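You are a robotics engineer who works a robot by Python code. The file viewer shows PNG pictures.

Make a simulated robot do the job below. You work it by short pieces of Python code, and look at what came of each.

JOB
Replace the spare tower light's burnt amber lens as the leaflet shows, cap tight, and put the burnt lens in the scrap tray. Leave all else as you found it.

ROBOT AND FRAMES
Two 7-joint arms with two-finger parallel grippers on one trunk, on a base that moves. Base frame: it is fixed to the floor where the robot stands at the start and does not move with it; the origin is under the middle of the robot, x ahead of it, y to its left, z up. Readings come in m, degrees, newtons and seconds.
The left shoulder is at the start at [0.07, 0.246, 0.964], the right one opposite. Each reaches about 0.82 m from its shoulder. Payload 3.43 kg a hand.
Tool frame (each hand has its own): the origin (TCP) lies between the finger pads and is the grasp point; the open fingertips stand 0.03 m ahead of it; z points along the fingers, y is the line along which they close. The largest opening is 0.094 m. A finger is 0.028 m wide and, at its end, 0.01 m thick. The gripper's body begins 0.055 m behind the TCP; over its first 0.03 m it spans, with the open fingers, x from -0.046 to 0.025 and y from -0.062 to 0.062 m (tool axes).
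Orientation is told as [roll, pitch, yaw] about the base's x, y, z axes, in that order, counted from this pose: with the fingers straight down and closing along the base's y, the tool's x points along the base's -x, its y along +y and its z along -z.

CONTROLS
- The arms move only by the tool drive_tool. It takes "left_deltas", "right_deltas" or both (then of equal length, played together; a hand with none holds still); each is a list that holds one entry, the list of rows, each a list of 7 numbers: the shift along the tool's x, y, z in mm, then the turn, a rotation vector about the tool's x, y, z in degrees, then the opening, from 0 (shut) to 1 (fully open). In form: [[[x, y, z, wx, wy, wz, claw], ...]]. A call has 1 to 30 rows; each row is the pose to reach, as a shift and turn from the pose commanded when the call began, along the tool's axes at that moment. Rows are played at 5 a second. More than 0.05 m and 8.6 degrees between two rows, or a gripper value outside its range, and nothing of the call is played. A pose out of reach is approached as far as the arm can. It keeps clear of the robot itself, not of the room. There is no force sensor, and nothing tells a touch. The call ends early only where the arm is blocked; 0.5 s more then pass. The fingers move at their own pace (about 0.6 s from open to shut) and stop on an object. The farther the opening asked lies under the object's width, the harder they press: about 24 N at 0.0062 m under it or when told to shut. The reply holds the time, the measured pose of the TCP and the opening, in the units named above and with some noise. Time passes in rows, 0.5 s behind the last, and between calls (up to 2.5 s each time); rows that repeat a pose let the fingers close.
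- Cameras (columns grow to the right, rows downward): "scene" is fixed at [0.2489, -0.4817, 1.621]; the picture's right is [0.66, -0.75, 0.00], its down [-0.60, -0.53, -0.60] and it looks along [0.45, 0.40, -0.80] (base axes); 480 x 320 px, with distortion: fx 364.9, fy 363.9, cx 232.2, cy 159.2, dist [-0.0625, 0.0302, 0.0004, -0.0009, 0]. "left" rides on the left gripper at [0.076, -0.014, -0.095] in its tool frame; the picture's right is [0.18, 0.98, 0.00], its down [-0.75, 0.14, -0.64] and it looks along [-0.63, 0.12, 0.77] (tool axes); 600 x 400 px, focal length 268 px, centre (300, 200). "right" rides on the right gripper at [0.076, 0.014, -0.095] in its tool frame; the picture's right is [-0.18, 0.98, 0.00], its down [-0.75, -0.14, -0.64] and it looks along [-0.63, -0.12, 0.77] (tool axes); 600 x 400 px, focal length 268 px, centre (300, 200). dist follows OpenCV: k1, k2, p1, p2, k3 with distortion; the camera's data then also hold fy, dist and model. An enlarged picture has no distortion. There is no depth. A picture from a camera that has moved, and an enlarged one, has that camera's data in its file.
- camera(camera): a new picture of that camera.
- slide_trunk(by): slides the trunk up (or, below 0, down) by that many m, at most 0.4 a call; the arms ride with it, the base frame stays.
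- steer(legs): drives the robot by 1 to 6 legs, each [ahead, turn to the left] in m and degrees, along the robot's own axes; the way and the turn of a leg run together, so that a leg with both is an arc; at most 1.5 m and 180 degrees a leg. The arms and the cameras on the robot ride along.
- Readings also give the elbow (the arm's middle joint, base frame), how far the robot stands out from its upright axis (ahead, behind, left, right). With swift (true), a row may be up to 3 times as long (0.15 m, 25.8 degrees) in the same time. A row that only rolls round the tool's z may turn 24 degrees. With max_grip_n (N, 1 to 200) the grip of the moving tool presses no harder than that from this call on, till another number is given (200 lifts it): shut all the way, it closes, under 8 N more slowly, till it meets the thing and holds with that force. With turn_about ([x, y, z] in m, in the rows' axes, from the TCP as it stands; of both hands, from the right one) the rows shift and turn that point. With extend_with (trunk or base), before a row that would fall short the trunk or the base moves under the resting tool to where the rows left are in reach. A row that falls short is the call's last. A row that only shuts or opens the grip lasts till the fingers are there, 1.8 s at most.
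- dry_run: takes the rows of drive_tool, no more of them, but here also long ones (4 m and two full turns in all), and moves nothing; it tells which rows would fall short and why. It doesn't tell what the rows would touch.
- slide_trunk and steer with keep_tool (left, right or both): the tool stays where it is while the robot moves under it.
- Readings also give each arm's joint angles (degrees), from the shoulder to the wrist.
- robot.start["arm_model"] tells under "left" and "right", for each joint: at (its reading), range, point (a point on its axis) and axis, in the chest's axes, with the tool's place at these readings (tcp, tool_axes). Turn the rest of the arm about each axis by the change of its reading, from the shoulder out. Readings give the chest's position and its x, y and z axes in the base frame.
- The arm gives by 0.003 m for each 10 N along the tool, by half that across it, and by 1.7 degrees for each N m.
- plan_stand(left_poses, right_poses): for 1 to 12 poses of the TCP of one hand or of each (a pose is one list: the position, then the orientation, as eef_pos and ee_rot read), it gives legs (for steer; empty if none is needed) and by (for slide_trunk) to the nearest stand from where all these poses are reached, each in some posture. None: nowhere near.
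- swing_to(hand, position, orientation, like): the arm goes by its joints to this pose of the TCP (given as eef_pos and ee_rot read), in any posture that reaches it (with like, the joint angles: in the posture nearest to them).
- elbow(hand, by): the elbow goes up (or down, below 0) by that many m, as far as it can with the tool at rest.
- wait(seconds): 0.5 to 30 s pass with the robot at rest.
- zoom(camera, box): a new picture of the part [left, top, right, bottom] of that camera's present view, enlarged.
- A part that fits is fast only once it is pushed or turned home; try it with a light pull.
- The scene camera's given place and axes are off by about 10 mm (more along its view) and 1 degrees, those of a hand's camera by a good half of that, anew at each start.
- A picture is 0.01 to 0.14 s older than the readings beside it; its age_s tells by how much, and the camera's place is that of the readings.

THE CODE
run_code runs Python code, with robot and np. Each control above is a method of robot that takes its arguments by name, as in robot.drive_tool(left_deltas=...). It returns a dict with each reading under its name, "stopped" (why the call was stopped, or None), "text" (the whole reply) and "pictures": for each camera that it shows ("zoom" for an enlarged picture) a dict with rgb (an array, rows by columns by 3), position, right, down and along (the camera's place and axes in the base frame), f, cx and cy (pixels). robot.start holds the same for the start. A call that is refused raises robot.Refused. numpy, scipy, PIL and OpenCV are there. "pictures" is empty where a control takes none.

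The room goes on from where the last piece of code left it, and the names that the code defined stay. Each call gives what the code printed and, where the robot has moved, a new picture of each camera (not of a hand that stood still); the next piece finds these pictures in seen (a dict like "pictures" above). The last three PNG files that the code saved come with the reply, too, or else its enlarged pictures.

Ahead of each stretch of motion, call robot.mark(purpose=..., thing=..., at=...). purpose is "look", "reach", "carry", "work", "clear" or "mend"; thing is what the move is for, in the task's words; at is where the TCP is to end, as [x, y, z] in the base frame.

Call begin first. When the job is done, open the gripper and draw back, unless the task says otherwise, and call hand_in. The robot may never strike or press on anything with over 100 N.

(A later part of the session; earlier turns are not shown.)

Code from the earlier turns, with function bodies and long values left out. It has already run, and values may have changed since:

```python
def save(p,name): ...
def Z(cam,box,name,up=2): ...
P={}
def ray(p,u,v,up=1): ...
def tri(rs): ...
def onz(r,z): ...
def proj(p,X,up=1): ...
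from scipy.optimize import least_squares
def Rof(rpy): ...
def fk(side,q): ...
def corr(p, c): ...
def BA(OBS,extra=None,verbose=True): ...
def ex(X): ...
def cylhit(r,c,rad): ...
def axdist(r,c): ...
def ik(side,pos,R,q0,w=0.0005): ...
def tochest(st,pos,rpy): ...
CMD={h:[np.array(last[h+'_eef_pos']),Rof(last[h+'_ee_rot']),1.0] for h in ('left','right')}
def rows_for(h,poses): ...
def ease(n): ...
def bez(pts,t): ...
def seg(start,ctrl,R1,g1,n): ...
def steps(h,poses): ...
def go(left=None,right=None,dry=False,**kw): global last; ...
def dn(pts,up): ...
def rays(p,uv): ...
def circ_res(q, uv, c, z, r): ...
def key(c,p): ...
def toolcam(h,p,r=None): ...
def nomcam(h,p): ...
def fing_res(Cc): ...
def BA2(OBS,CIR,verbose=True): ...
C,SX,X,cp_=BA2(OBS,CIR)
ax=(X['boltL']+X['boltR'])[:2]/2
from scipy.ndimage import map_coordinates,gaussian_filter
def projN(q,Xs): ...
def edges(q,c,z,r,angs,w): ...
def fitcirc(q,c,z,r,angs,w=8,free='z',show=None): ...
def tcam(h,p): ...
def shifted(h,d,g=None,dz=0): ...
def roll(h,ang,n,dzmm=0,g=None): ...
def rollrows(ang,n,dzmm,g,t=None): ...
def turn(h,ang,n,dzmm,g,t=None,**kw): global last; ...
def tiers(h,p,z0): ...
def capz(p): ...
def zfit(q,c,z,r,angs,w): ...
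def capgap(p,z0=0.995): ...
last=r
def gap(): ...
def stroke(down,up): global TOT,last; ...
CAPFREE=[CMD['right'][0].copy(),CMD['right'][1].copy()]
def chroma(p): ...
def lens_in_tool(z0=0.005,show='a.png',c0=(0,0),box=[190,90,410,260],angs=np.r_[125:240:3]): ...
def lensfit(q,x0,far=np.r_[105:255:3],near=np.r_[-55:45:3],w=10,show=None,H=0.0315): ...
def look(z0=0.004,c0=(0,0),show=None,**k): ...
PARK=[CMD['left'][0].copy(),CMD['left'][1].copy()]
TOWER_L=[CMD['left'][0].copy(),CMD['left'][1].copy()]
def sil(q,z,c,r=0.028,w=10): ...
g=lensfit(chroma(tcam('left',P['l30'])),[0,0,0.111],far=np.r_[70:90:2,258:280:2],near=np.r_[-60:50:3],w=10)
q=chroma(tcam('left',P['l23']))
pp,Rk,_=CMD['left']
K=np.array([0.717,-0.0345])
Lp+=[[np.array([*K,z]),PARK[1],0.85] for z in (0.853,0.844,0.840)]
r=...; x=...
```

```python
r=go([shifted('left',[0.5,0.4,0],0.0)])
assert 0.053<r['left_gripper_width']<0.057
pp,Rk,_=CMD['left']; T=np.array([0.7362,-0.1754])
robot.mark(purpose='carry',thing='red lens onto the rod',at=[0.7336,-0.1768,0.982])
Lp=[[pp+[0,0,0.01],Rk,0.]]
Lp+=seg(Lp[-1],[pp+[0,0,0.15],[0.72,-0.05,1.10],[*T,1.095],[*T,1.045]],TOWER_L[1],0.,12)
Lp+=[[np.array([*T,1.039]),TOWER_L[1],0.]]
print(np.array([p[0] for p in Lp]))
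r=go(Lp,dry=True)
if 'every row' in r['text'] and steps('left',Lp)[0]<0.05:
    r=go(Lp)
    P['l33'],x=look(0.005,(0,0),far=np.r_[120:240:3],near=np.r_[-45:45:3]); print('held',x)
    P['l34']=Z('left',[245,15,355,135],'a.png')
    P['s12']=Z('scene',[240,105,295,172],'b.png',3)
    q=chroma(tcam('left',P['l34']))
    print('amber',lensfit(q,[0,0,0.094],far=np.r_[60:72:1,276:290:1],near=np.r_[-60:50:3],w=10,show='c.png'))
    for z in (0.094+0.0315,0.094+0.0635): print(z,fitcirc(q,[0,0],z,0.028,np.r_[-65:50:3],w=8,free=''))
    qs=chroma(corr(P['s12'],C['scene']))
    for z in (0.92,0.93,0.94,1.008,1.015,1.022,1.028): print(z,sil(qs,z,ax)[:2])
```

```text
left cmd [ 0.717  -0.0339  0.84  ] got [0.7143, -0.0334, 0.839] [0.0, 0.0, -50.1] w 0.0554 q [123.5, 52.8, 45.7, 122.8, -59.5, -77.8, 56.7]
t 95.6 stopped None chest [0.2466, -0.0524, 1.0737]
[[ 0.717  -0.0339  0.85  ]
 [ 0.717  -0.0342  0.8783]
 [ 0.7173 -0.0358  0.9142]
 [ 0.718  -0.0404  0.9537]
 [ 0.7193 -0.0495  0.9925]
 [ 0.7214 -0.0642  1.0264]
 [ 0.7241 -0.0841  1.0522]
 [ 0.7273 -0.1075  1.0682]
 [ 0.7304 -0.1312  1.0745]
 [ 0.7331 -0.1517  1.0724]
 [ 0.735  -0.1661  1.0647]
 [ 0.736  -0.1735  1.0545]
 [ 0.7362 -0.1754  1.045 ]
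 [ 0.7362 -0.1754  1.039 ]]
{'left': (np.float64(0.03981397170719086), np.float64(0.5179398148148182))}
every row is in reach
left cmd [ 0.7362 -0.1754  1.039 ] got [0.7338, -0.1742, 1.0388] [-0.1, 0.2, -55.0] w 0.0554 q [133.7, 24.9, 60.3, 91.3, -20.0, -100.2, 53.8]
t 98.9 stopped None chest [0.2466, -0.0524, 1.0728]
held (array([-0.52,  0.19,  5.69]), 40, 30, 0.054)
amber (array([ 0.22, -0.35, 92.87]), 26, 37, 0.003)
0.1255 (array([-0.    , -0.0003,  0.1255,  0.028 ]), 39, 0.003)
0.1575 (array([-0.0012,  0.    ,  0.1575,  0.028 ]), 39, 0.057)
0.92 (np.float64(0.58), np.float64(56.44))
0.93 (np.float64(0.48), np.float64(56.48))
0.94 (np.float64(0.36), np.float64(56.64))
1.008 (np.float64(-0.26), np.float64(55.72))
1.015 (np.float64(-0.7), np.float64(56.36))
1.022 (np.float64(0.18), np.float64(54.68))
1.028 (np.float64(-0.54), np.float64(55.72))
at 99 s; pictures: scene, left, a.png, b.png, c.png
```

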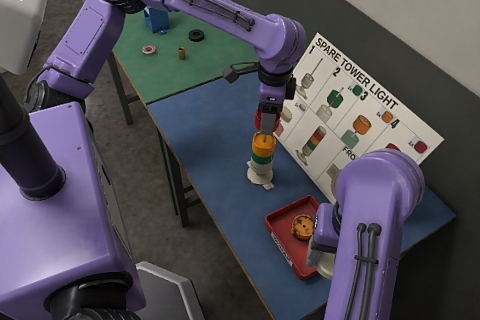

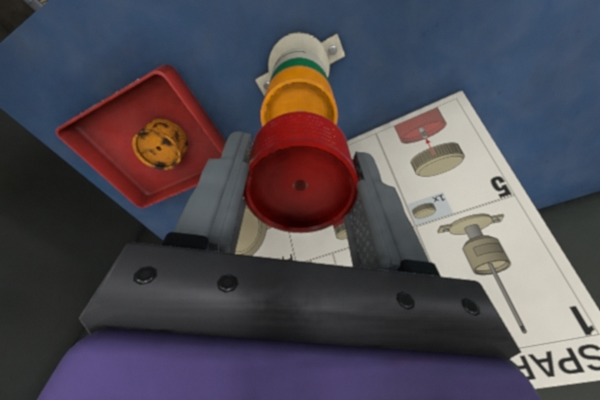

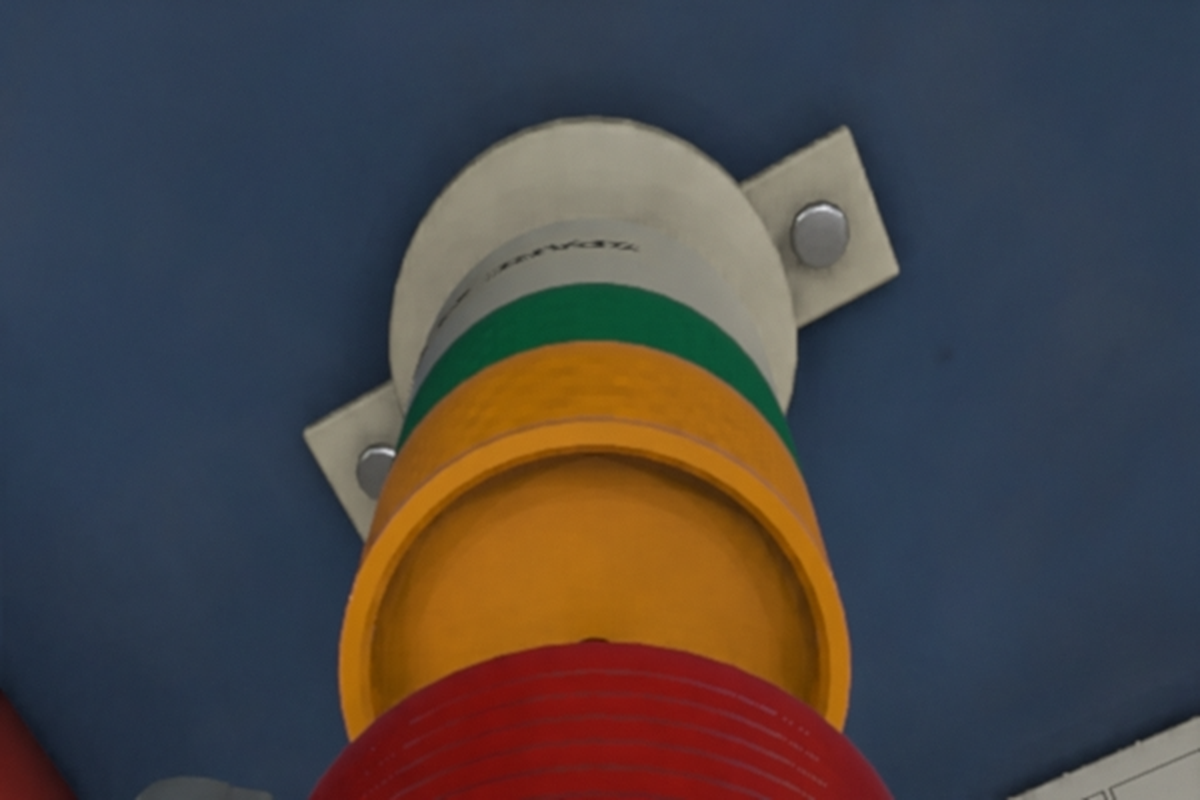

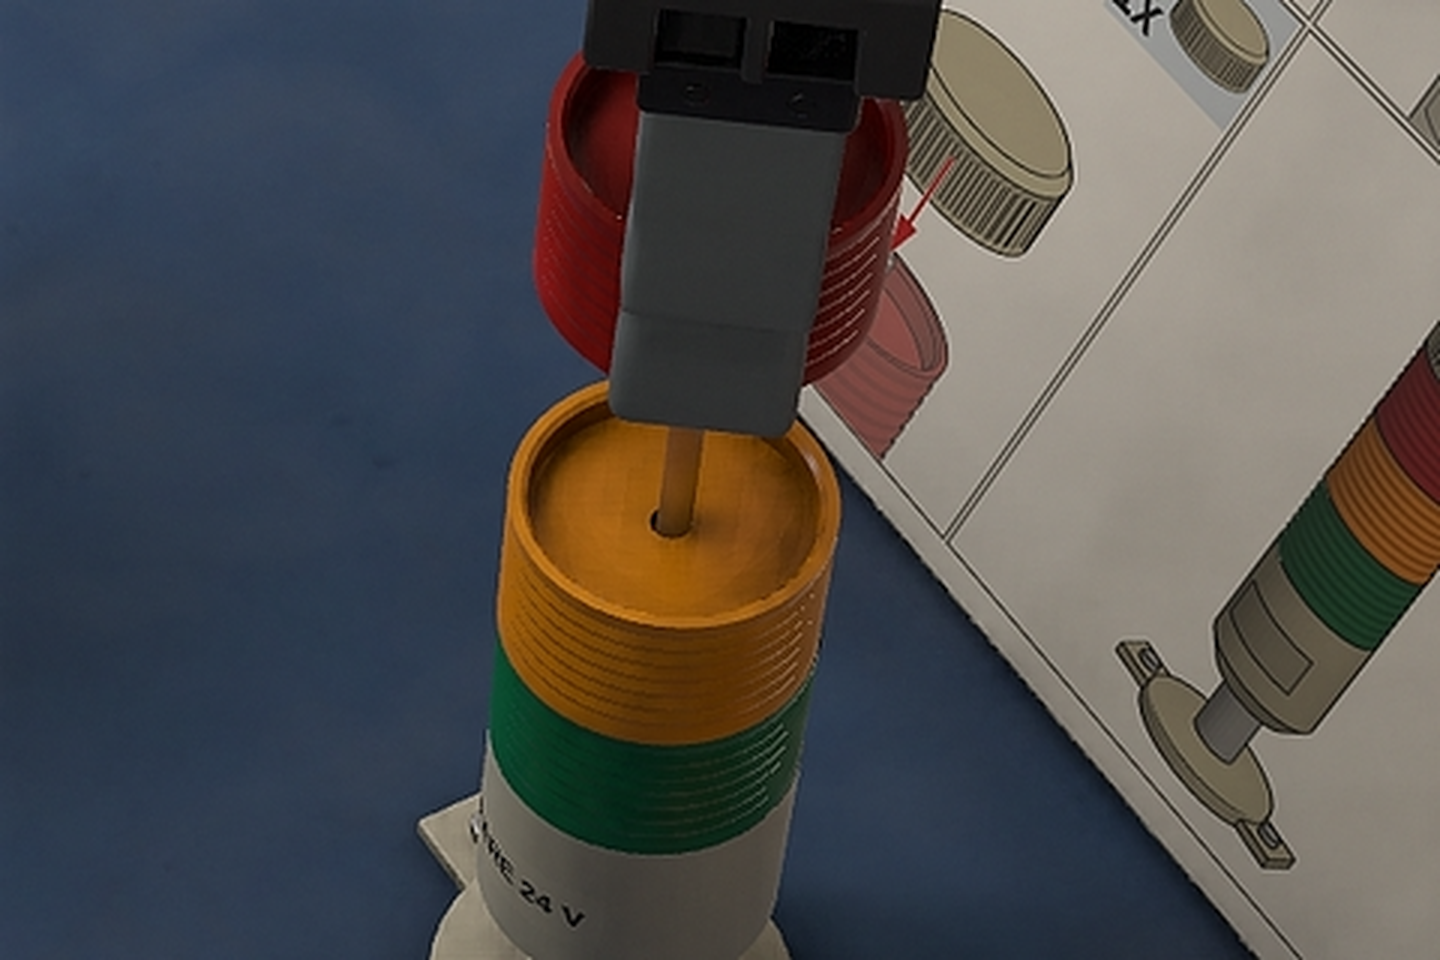

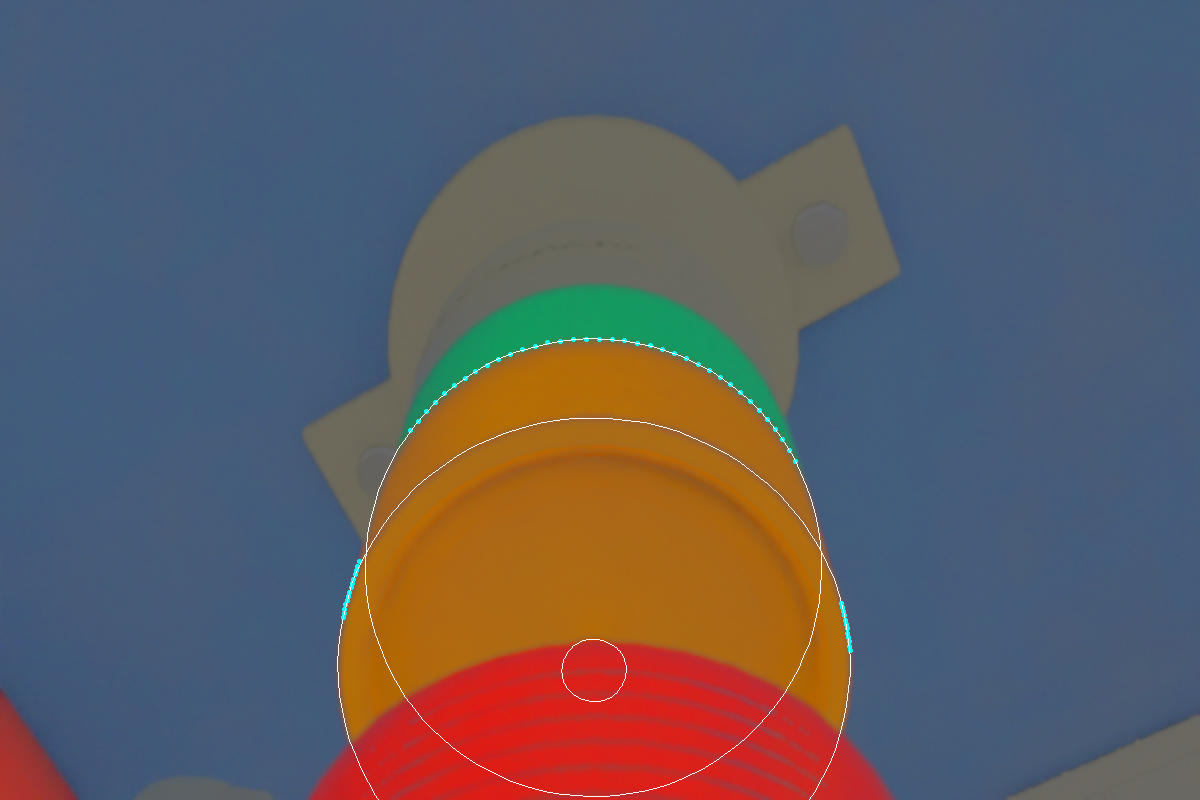

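```python
robot.mark(purpose='work',thing='red lens (thread it on the rod)',at=[0.7336,-0.1768,0.982])
z0=last['left_eef_pos'][2]
r=go([shifted('left',[0.1,-0.3,z]) for z in (3,6,9,12,15)])
p,x=look(0.005,(0,0),far=np.r_[120:240:3],near=np.r_[-45:45:3]); print('held',x)
p=robot.zoom(camera='left',box=[245,15,355,135])['pictures']['zoom']
g=lensfit(chroma(tcam('left',p)),[0,0,0.079],far=np.r_[55:68:1,280:294:1],near=np.r_[-60:50:3],w=10); print('amber',g)
if z0-r['left_eef_pos'][2]>0.0125 and x[0][2]>4.8:
    rem=g[0][2]-x[0][2]-32; print('remaining',rem); rem=float(np.clip(rem,39,42))
    r=go([shifted('left',[0,0,z]) for z in (8,18,rem-13,rem-7,rem-3,rem,rem+2.5)])
    P['l35'],x=look(0.005,(0,0),far=np.r_[120:160:3,195:240:3],near=np.r_[-45:45:3]); print('held',x); save(P['l35'],'a.png')
    P['s13']=Z('scene',[240,105,290,175],'b.png',3)
```

```text
left cmd [ 0.7359 -0.1755  1.024 ] got [0.7347, -0.1764, 1.0244] [-0.2, 0.2, -54.9] w 0.0554 q [132.6, 25.1, 59.6, 92.4, -21.9, -97.9, 53.2]
t 100.3 stopped None chest [0.2465, -0.0524, 1.0729]
held (array([-0.51,  0.13,  5.63]), 40, 30, 0.048)
amber (array([ 0.6 , -0.86, 78.72]), 25, 37, 0.004)
remaining 41.09
left cmd [ 0.7359 -0.1755  0.9804] got [0.7347, -0.1755, 0.9832] [0.0, -0.1, -54.9] w 0.0554 q [129.0, 26.1, 58.8, 95.8, -28.6, -91.9, 52.9]
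t 102.0 stopped None chest [0.2447, -0.0525, 1.0727]
held (array([-0.52,  0.16,  5.66]), 29, 30, 0.045)
at 102 s; pictures: scene, left, a.png, b.png
```

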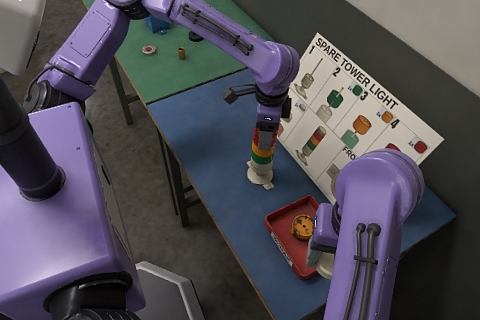

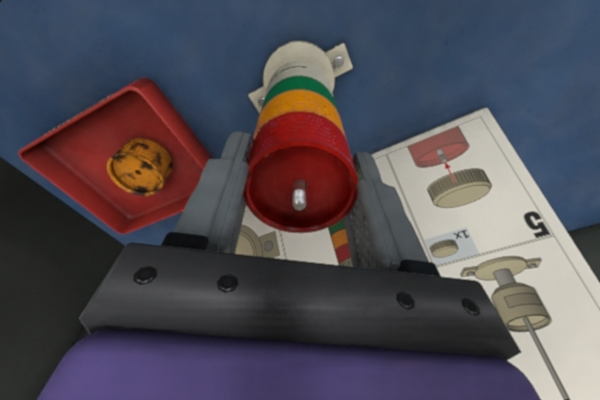

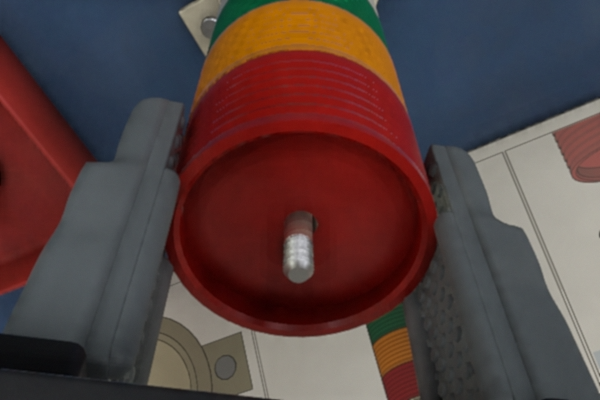

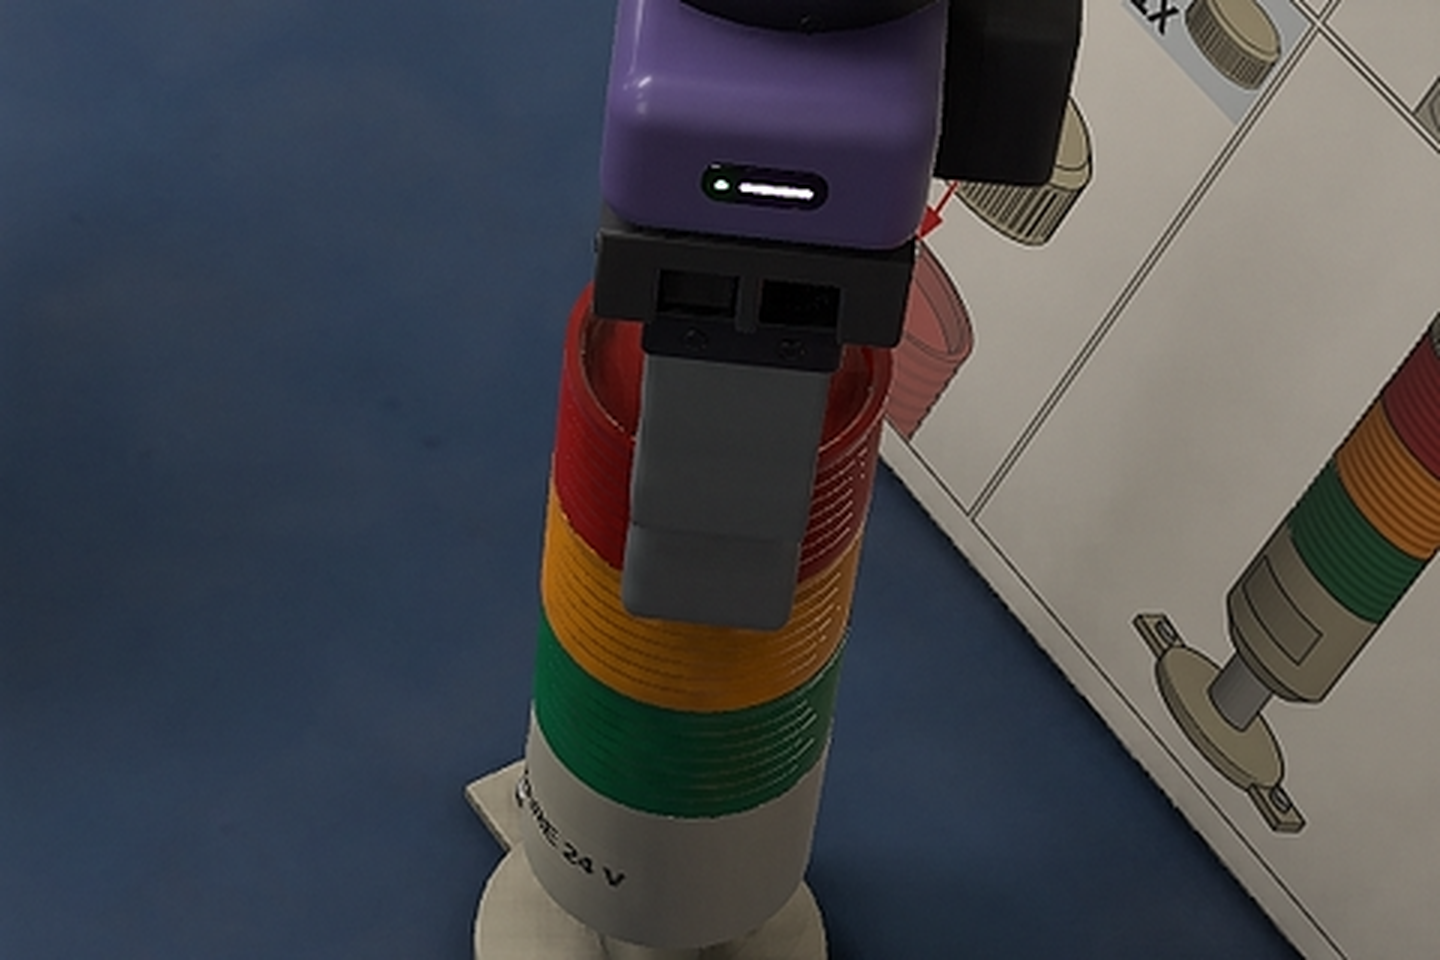

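```python
pp,Rk,_=CMD['left']
Lp=[[pp+[0,0,0.002],Rk,0.8]]+[[pp+[0,0,d],Rk,0.9] for d in (0.018,0.045)]
Lp+=seg(Lp[-1],[pp+[0,0,0.12],[0.715,-0.06,1.14],[0.703,0.035,1.15]],Rof([0,0,-67]),1.0,9)
c0=CAPFREE[0]
Rp=[CMD['right']]*6+seg(CMD['right'],[[0.60,-0.36,1.12],[c0[0],c0[1],1.10],[c0[0],c0[1],1.04]],CAPFREE[1],0.,12)+[[np.array([c0[0],c0[1],z]),CAPFREE[1],0.] for z in (1.03,1.026)]
print([round(float(np.linalg.norm(a[0][:2]-b[0][:2])),3) for a,b in zip(Lp+[Lp[-1]]*10,Rp)])
robot.mark(purpose='carry',thing='cap back onto the rod (left hand clears)',at=[0.7336,-0.1765,1.013])
r=go(Lp,Rp,dry=True)
if 'every row' in r['text'] and max(steps('left',Lp)[0],steps('right',Rp)[0])<0.05:
    r=go(Lp,Rp); print(r['text'])
    P['r20']=robot.zoom(camera='right',box=[190,60,410,250])['pictures']['zoom']
    print('cap',fitcirc(tcam('right',P['r20']),[-0.0006,0],0.0155,0.0281,np.r_[-50:50:4,140:220:4],w=10,show='a.png'))
    P['r21']=Z('right',[250,20,350,130],'b.png')
    P['l36']=Z('left',[210,140,330,260],'c.png')
```

```text
[0.365, 0.365, 0.365, 0.366, 0.372, 0.385, 0.383, 0.38, 0.373, 0.361, 0.343, 0.32, 0.283, 0.253, 0.233, 0.22, 0.215, 0.214, 0.214, 0.214]
{'left': (np.float64(0.03964944628261353), np.float64(1.6625514403292163)), 'right': (np.float64(0.04817252520556521), np.float64(5.904513888888889))}
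every row is in reach
left cmd [0.703 0.035 1.15 ] got [0.7013, 0.0366, 1.1504] [-0.1, 0.1, -67.3] w 0.093 q [159.5, 59.1, 56.5, 109.7, 0.8, -135.7, 54.4]
right cmd [ 0.7321 -0.1766  1.026 ] got [0.7331, -0.1775, 1.0259] [0.1, 0.0, -93.0] w 0.0552 q [92.8, -5.1, 112.6, 64.9, -39.6, -144.9, -164.5]
t 106.4 stopped None chest [0.2465, -0.0537, 1.0726]
time_s: 106.4
left_eef_pos: [0.7013, 0.0366, 1.1504]
left_ee_rot: [-0.1, 0.1, -67.3]
left_gripper_width: 0.093
left_joint angles: [159.5, 59.1, 56.5, 109.7, 0.8, -135.7, 54.4]
left_elbow: [0.5765, 0.3265, 1.2253]
right_eef_pos: [0.7331, -0.1775, 1.0259]
right_ee_rot: [0.1, 0.0, -93.0]
right_gripper_width: 0.0552
right_joint angles: [92.8, -5.1, 112.6, 64.9, -39.6, -144.9, -164.5]
right_elbow: [0.4887, -0.3771, 1.0949]
left joints allow a turn about the tool's z of: [250.0, -120.0]
right joints allow a turn about the tool's z of: [310.0, -20.0]
trunk travel left (down, up): [-0.653, 0.187]
robot x, y, heading: [0.2498, -0.0536, -24.4]
stands out: [0.554, 0.272, 0.559, 0.309]
chest position: [0.2465, -0.0537, 1.0726]
chest axes: [[0.9103, -0.414, -0.0002], [0.414, 0.9103, -0.0001], [0.0003, 0.0, 1.0]]
cap (array([-0.0005, -0.0002,  0.0154,  0.0281]), 43, 0.001)
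at 106 s; pictures: scene, right, left, a.png, b.png, c.png
```

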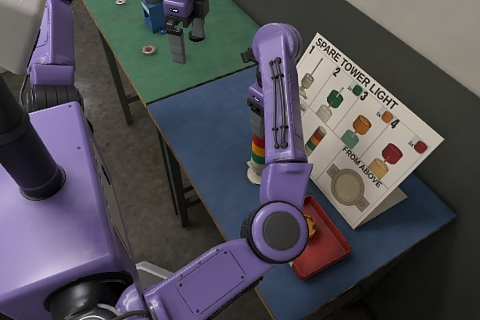

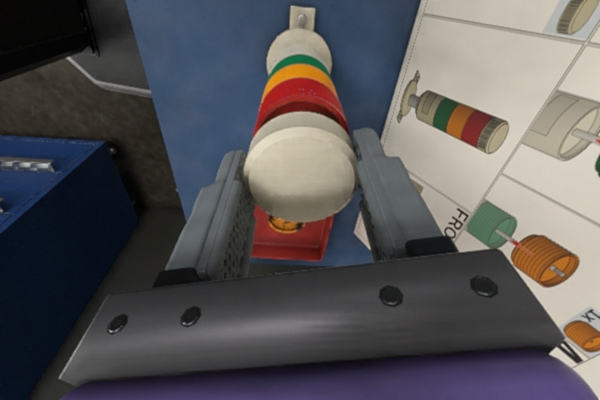

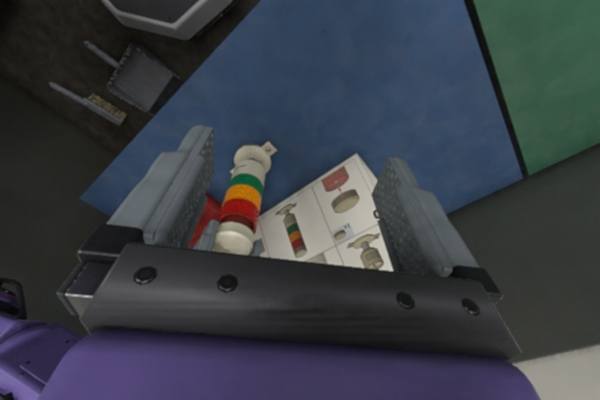

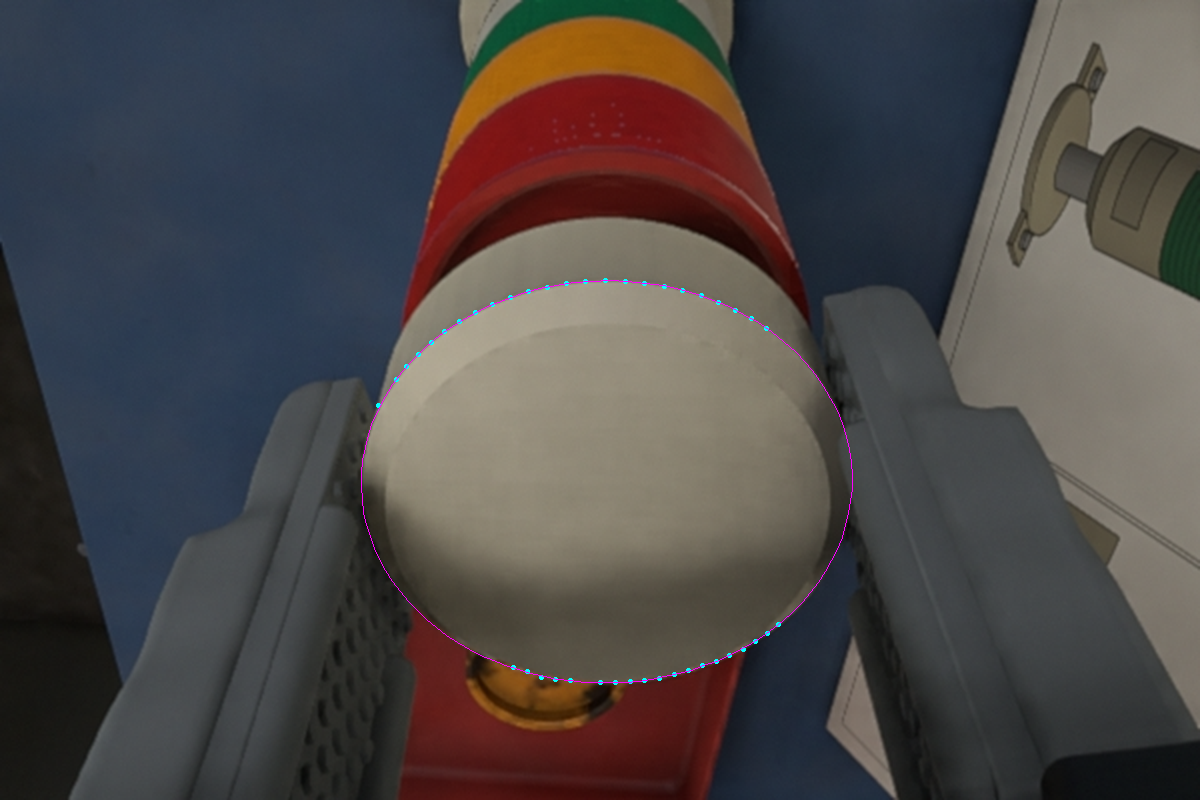

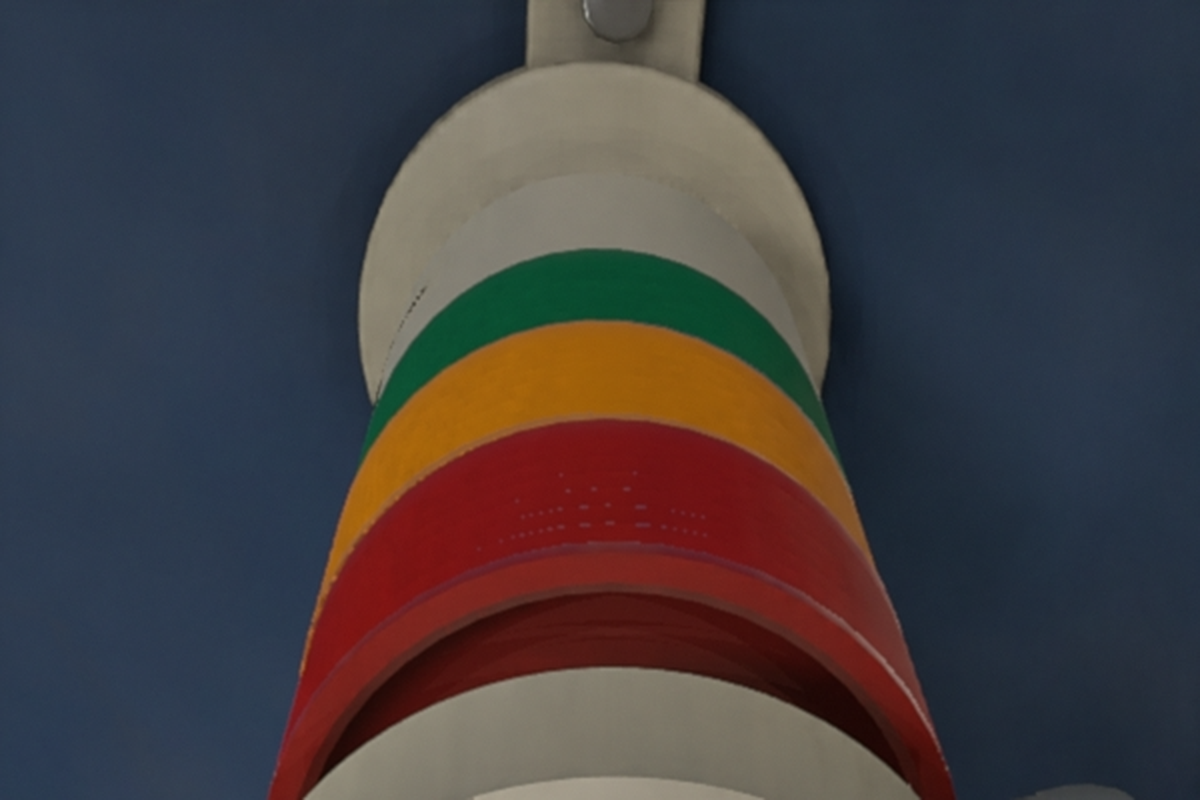

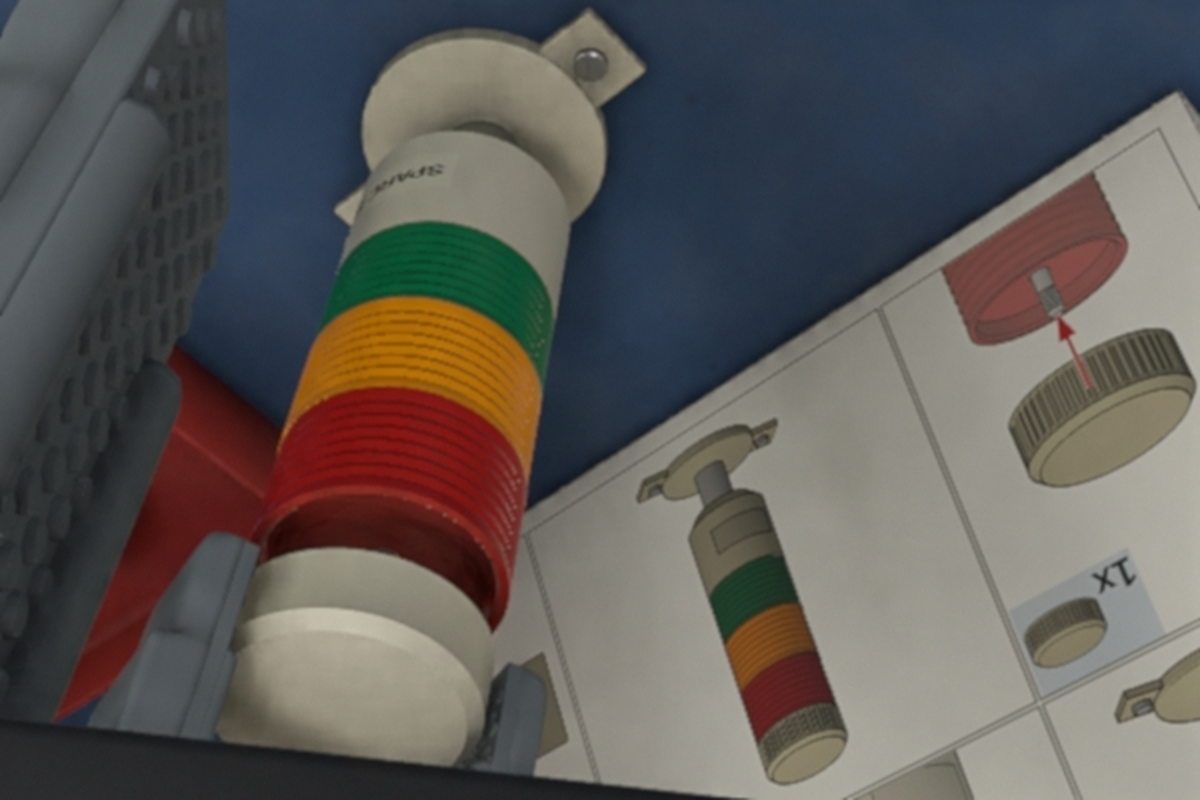

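```python
def stackfit(p,x0,up=(0,0)):
    q=chroma(tcam('right',p)); x=np.array(x0,float); an=np.r_[-52:68:3]
    for w in (8,4,2.5):
        U=[edges(q,x[:2],x[2]+h,0.028,an,w) for h in (0.0315,0.0635,0.0955)]
        f=lambda y:np.concatenate([circ_res(q,u,y[:2],y[2]+h,0.028)[0] for u,h in zip(U,(0.0315,0.0635,0.0955)) if len(u)])/1e-4
        s=least_squares(f,x,loss='cauchy',x_scale=1e-3); x=s.x
    each=[fitcirc(q,x[:2],x[2]+h,0.028,an,w=4,free='')[0][:2]*1000 for h in (0.0315,0.0635,0.0955)]
    return (x*1000).round(2),np.round(each,2).tolist()
print('now',stackfit(P['r21'],[0,0,0.05]))
print('z by reading',last['right_eef_pos'][2]-0.9761)
print('first view',stackfit(P['r5'],[0.0004,0.0012,0.0964]),' cap was at 0.4,1.2,80.3 (+16.1)')
q0=tcam('right',P['r21'])
print('red rim inner',fitcirc(q0,[0,0],0.0505,0.0252,np.r_[-45:55:3],w=6,free=''))
qs=chroma(corr(robot.zoom(camera='scene',box=[240,105,295,172])['pictures']['zoom'],C['scene']))
ql=corr(P['l36'],C['left'])
for z in (0.86,0.895,0.93,0.96,0.97,0.998,1.002,1.006): print(z,sil(chroma(ql),z,ax,w=14)[:2],sil(ql,z,ax,w=14))
print(Rof(last['right_ee_rot']))
```

```text
now (array([ 1.25, -0.17, 47.94]), [[1.02, 0.38], [1.27, -0.18], [0.46, -0.13]])
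z by reading 0.049800000000000066
first view (array([ 0.6 ,  1.1 , 96.15]), [[0.53, 0.83], [1.2, 1.04], [0.59, 1.09]])  cap was at 0.4,1.2,80.3 (+16.1)
red rim inner (array([0.0002, 0.0003, 0.0505, 0.0252]), 34, 0.033)
0.86 (np.float64(0.36), np.float64(54.08)) (np.float64(-0.08), np.float64(54.24), array([0.965 , 0.2624]))
0.895 (np.float64(-1.52), np.float64(53.92)) (np.float64(-1.36), np.float64(53.84), array([0.965 , 0.2624]))
0.93 (np.float64(-1.26), np.float64(57.88)) (np.float64(-1.34), np.float64(57.08), array([0.965 , 0.2624]))
0.96 (np.float64(-0.3), np.float64(54.76)) (np.float64(-0.24), np.float64(54.8), array([0.965 , 0.2624]))
0.97 (np.float64(0.78), np.float64(52.2)) (np.float64(0.88), np.float64(52.56), array([0.965 , 0.2624]))
0.998 (np.float64(0.2), np.float64(52.96)) (np.float64(-0.02), np.float64(53.08), array([0.965 , 0.2624]))
1.002 (np.float64(0.68), np.float64(51.76)) (np.float64(-1.74), np.float64(55.8), array([0.965 , 0.2624]))
1.006 (np.float64(0.76), np.float64(51.92)) (np.float64(-1.54), np.float64(56.12), array([0.965 , 0.2624]))
[[ 0.0523  0.9986  0.0017]
 [ 0.9986 -0.0523 -0.0001]
 [ 0.      0.0017 -1.    ]]
at 106 s; pictures: 193_zoom.png
```

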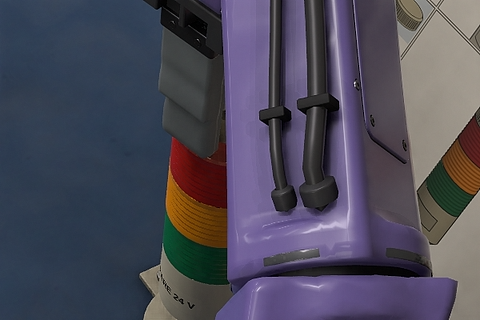

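```python
robot.mark(purpose='work',thing='cap (set on the thread)',at=[0.7336,-0.1765,1.012])
r=go(right=[shifted('right',[0.7,0,z]) for z in (3,6.5,9.5,12.5,15.5)])
def capstate(show=True):
    p=robot.zoom(camera='right',box=[190,70,410,250])['pictures']['zoom']
    print('cap',fitcirc(tcam('right',p),[-0.0006,0],0.0155,0.0281,np.r_[-50:50:4,140:220:4],w=12))
    a=Z('left',[210,140,330,260],'b.png'); b=Z('right',[270,70,340,135],'c.png',2)
    q=corr(a,C['left']); an=np.degrees(np.arctan2(*(q['position'][:2]-ax)[::-1]))
    zg=zfit(q,ax,0.8803,0.0281,an+np.r_[-25:25:2],5)
    print('cap rise mm',[round((zfit(q,ax,z0,0.0281,an+np.r_[-25:25:2],4)-zg)*1000-111.84,2) for z0 in (0.9925,0.9945,0.9965)])
    return a,b
P['l37'],P['rib10']=capstate()
```

```text
right cmd [ 0.7322 -0.1759  1.0105] got [0.7334, -0.1753, 1.0132] [0.0, -0.1, -93.1] w 0.0552 q [91.0, -5.1, 112.4, 65.7, -41.9, -143.8, -165.2]
t 107.7 stopped None chest [0.2464, -0.0541, 1.0726]
cap (array([-0.0008, -0.0002,  0.0159,  0.0281]), 43, 0.004)
Traceback (most recent call last):
  File "code26", line 5, in zfit
    z=least_squares(lambda y:circ_res(q,uv,c,y[0],r)[0]/1e-4,[z],loss='cauchy',x_scale=1e-3).x[0]
      ~~~~~~~~~~~~~^^^^^^^^^^^^^^^^^^^^^^^^^^^^^^^^^^^^^^^^^^^^^^^^^^^^^^^^^^^^^^^^^^^^^^^^^
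  File "code26", line 5, in <lambda>
    z=least_squares(lambda y:circ_res(q,uv,c,y[0],r)[0]/1e-4,[z],loss='cauchy',x_scale=1e-3).x[0]
                             ~~~~~~~~^^^^^^^^^^^^^^^
  File "code15", line 23, in circ_res
    D=rays(q,uv); o=q['position']; H=o+D*((z-o[2])/D[:,2])[:,None]
  File "code15", line 19, in rays
    x=(uv[:,0]-p['cx'])/p['f']; y=(uv[:,1]-p['cy'])/p['f']
       ~~^^^^^
IndexError: too many indices for array: array is 1-dimensional, but 2 were indexed
at 108 s; pictures: scene, right, b.png, c.png
```

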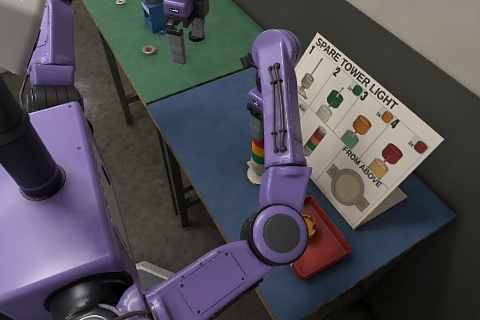

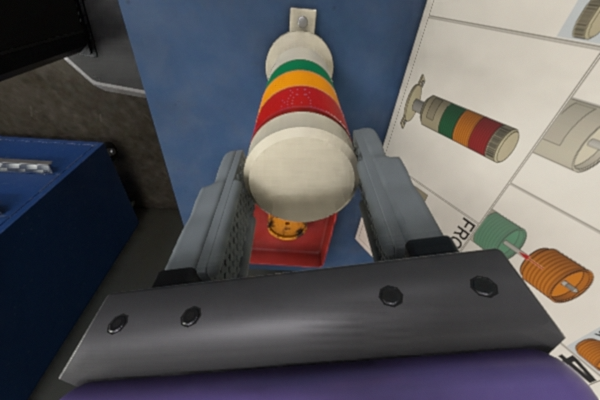

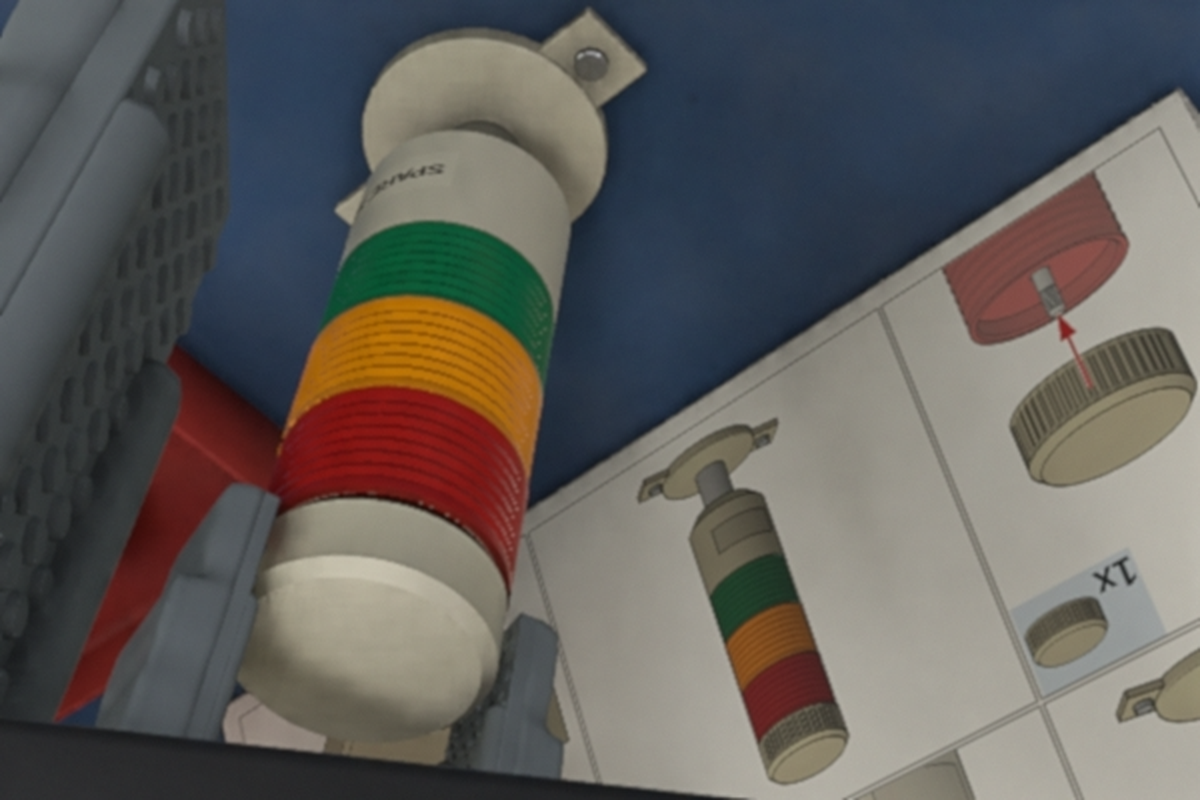

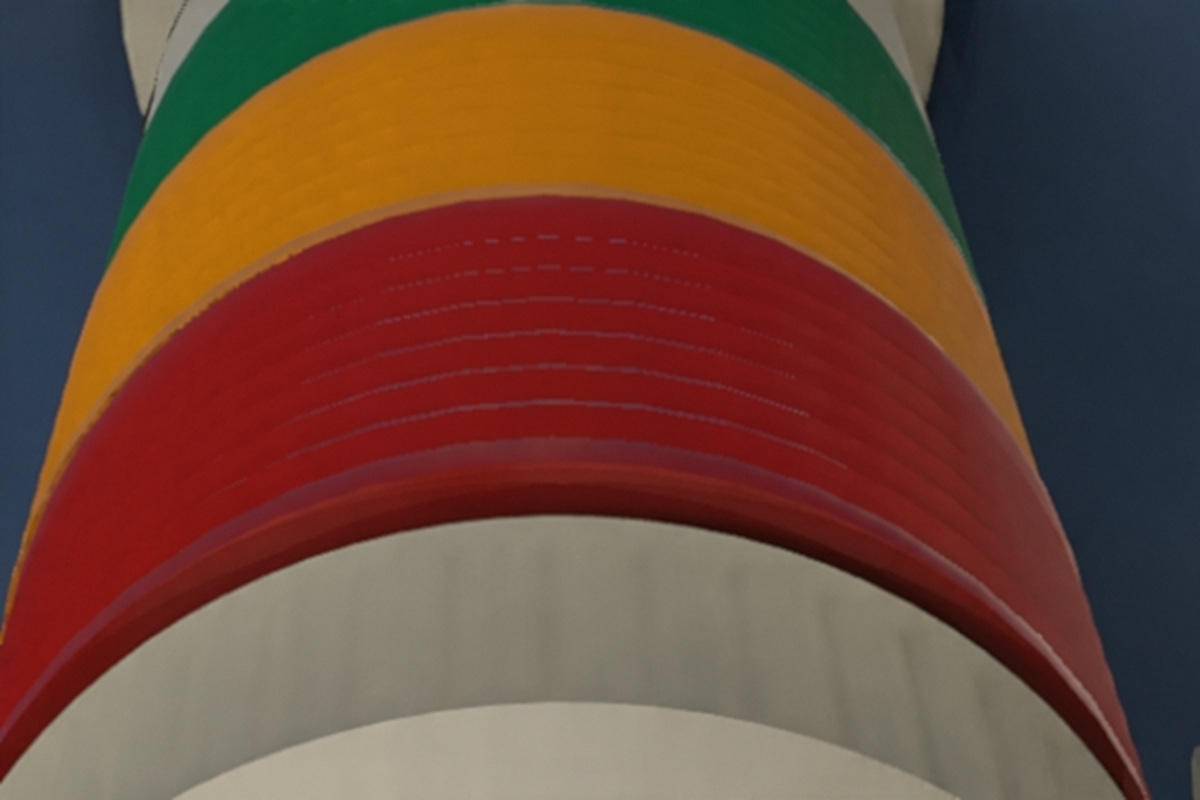

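```python
def gappx(p):
    im=gaussian_filter(np.asarray(p['rgb'],float),(.6,3,0))[:,262:292].mean(1)
    red=im[:,0]/(im.sum(1)+1); g=np.gradient(red); v0=225+np.argmin(g[225:290])
    s=im.sum(1); gs=np.gradient(im[:,1]); v1=225+np.argmax(gs[225:290])
    ga=np.gradient(im[:,1]/(im.sum(1)+1)); va=60+np.argmin(ga[60:150])
    return dict(capbottom=2*v1,redbottom=2*va,diff=2*(v1-va))
def capstate():
    p=robot.zoom(camera='right',box=[190,70,410,250])['pictures']['zoom']
    print('cap',fitcirc(tcam('right',p),[-0.0006,0],0.0155,0.0281,np.r_[-50:50:4,140:220:4],w=12))
    a=Z('left',[210,140,330,260],'b.png'); b=Z('right',[270,70,340,135],'c.png',2)
    q=corr(a,C['left']); an=np.degrees(np.arctan2(*(q['position'][:2]-ax)[::-1]))
    out=[]
    for z0 in (0.9925,0.9945,0.9965):
        try:
            zg=zfit(q,ax,0.8803,0.0281,an+np.r_[-25:25:2],5)
            out.append(round(float((zfit(q,ax,z0,0.0281,an+np.r_[-25:25:2],4)-zg)*1000-111.84),2))
        except Exception as e: out.append(None)
    print('cap rise mm',out,gappx(b))
    return a,b
P['l37'],P['rib10']=capstate()
for k in ('rib0','rib1','rib3','rib5','rib7'): print(k,gappx(P[k]))
robot.mark(purpose='work',thing='cap (screw on)',at=[0.7336,-0.1765,1.009])
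r=turn('right',360,20,1.0,0); IN=360
P['l38'],P['rib11']=capstate()
```

```text
cap (array([-0.0008, -0.0002,  0.0158,  0.0281]), 43, 0.003)
cap rise mm [None, 4.38, 4.39] {'capbottom': np.int64(514), 'redbottom': np.int64(196), 'diff': np.int64(318)}
rib0 {'capbottom': np.int64(506), 'redbottom': np.int64(228), 'diff': np.int64(278)}
rib1 {'capbottom': np.int64(506), 'redbottom': np.int64(230), 'diff': np.int64(276)}
rib3 {'capbottom': np.int64(488), 'redbottom': np.int64(204), 'diff': np.int64(284)}
rib5 {'capbottom': np.int64(494), 'redbottom': np.int64(206), 'diff': np.int64(288)}
rib7 {'capbottom': np.int64(502), 'redbottom': np.int64(206), 'diff': np.int64(296)}
time_s: 112.3
left_eef_pos: [0.7028, 0.0357, 1.1496]
left_ee_rot: [-0.1, 0.1, -67.3]
left_gripper_width: 0.093
left_joint angles: [158.9, 59.3, 57.3, 109.7, 0.9, -136.2, 55.0]
left_elbow: [0.5811, 0.3247, 1.226]
right_eef_pos: [0.7333, -0.1758, 1.0128]
right_ee_rot: [-0.1, -0.2, -92.9]
right_gripper_width: 0.0552
right_joint angles: [138.4, -15.5, 44.0, 65.6, 6.8, -89.1, 143.1]
right_elbow: [0.4269, -0.3004, 1.2644]
right joints allow a turn about the tool's z of: [0.0, -360.0]
trunk travel left (down, up): [-0.653, 0.187]
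robot x, y, heading: [0.2498, -0.0536, -24.4]
stands out: [0.549, 0.272, 0.559, 0.314]
chest position: [0.246, -0.0542, 1.0729]
chest axes: [[0.9102, -0.4142, 0.0001], [0.4142, 0.9102, 0.0005], [-0.0003, -0.0004, 1.0]]
cap (array([-0.0008, -0.0001,  0.0158,  0.0281]), 45, 0.007)
cap rise mm [None, 3.38, 3.37] {'capbottom': np.int64(514), 'redbottom': np.int64(202), 'diff': np.int64(312)}
at 112 s; pictures: scene, b.png, c.png
```

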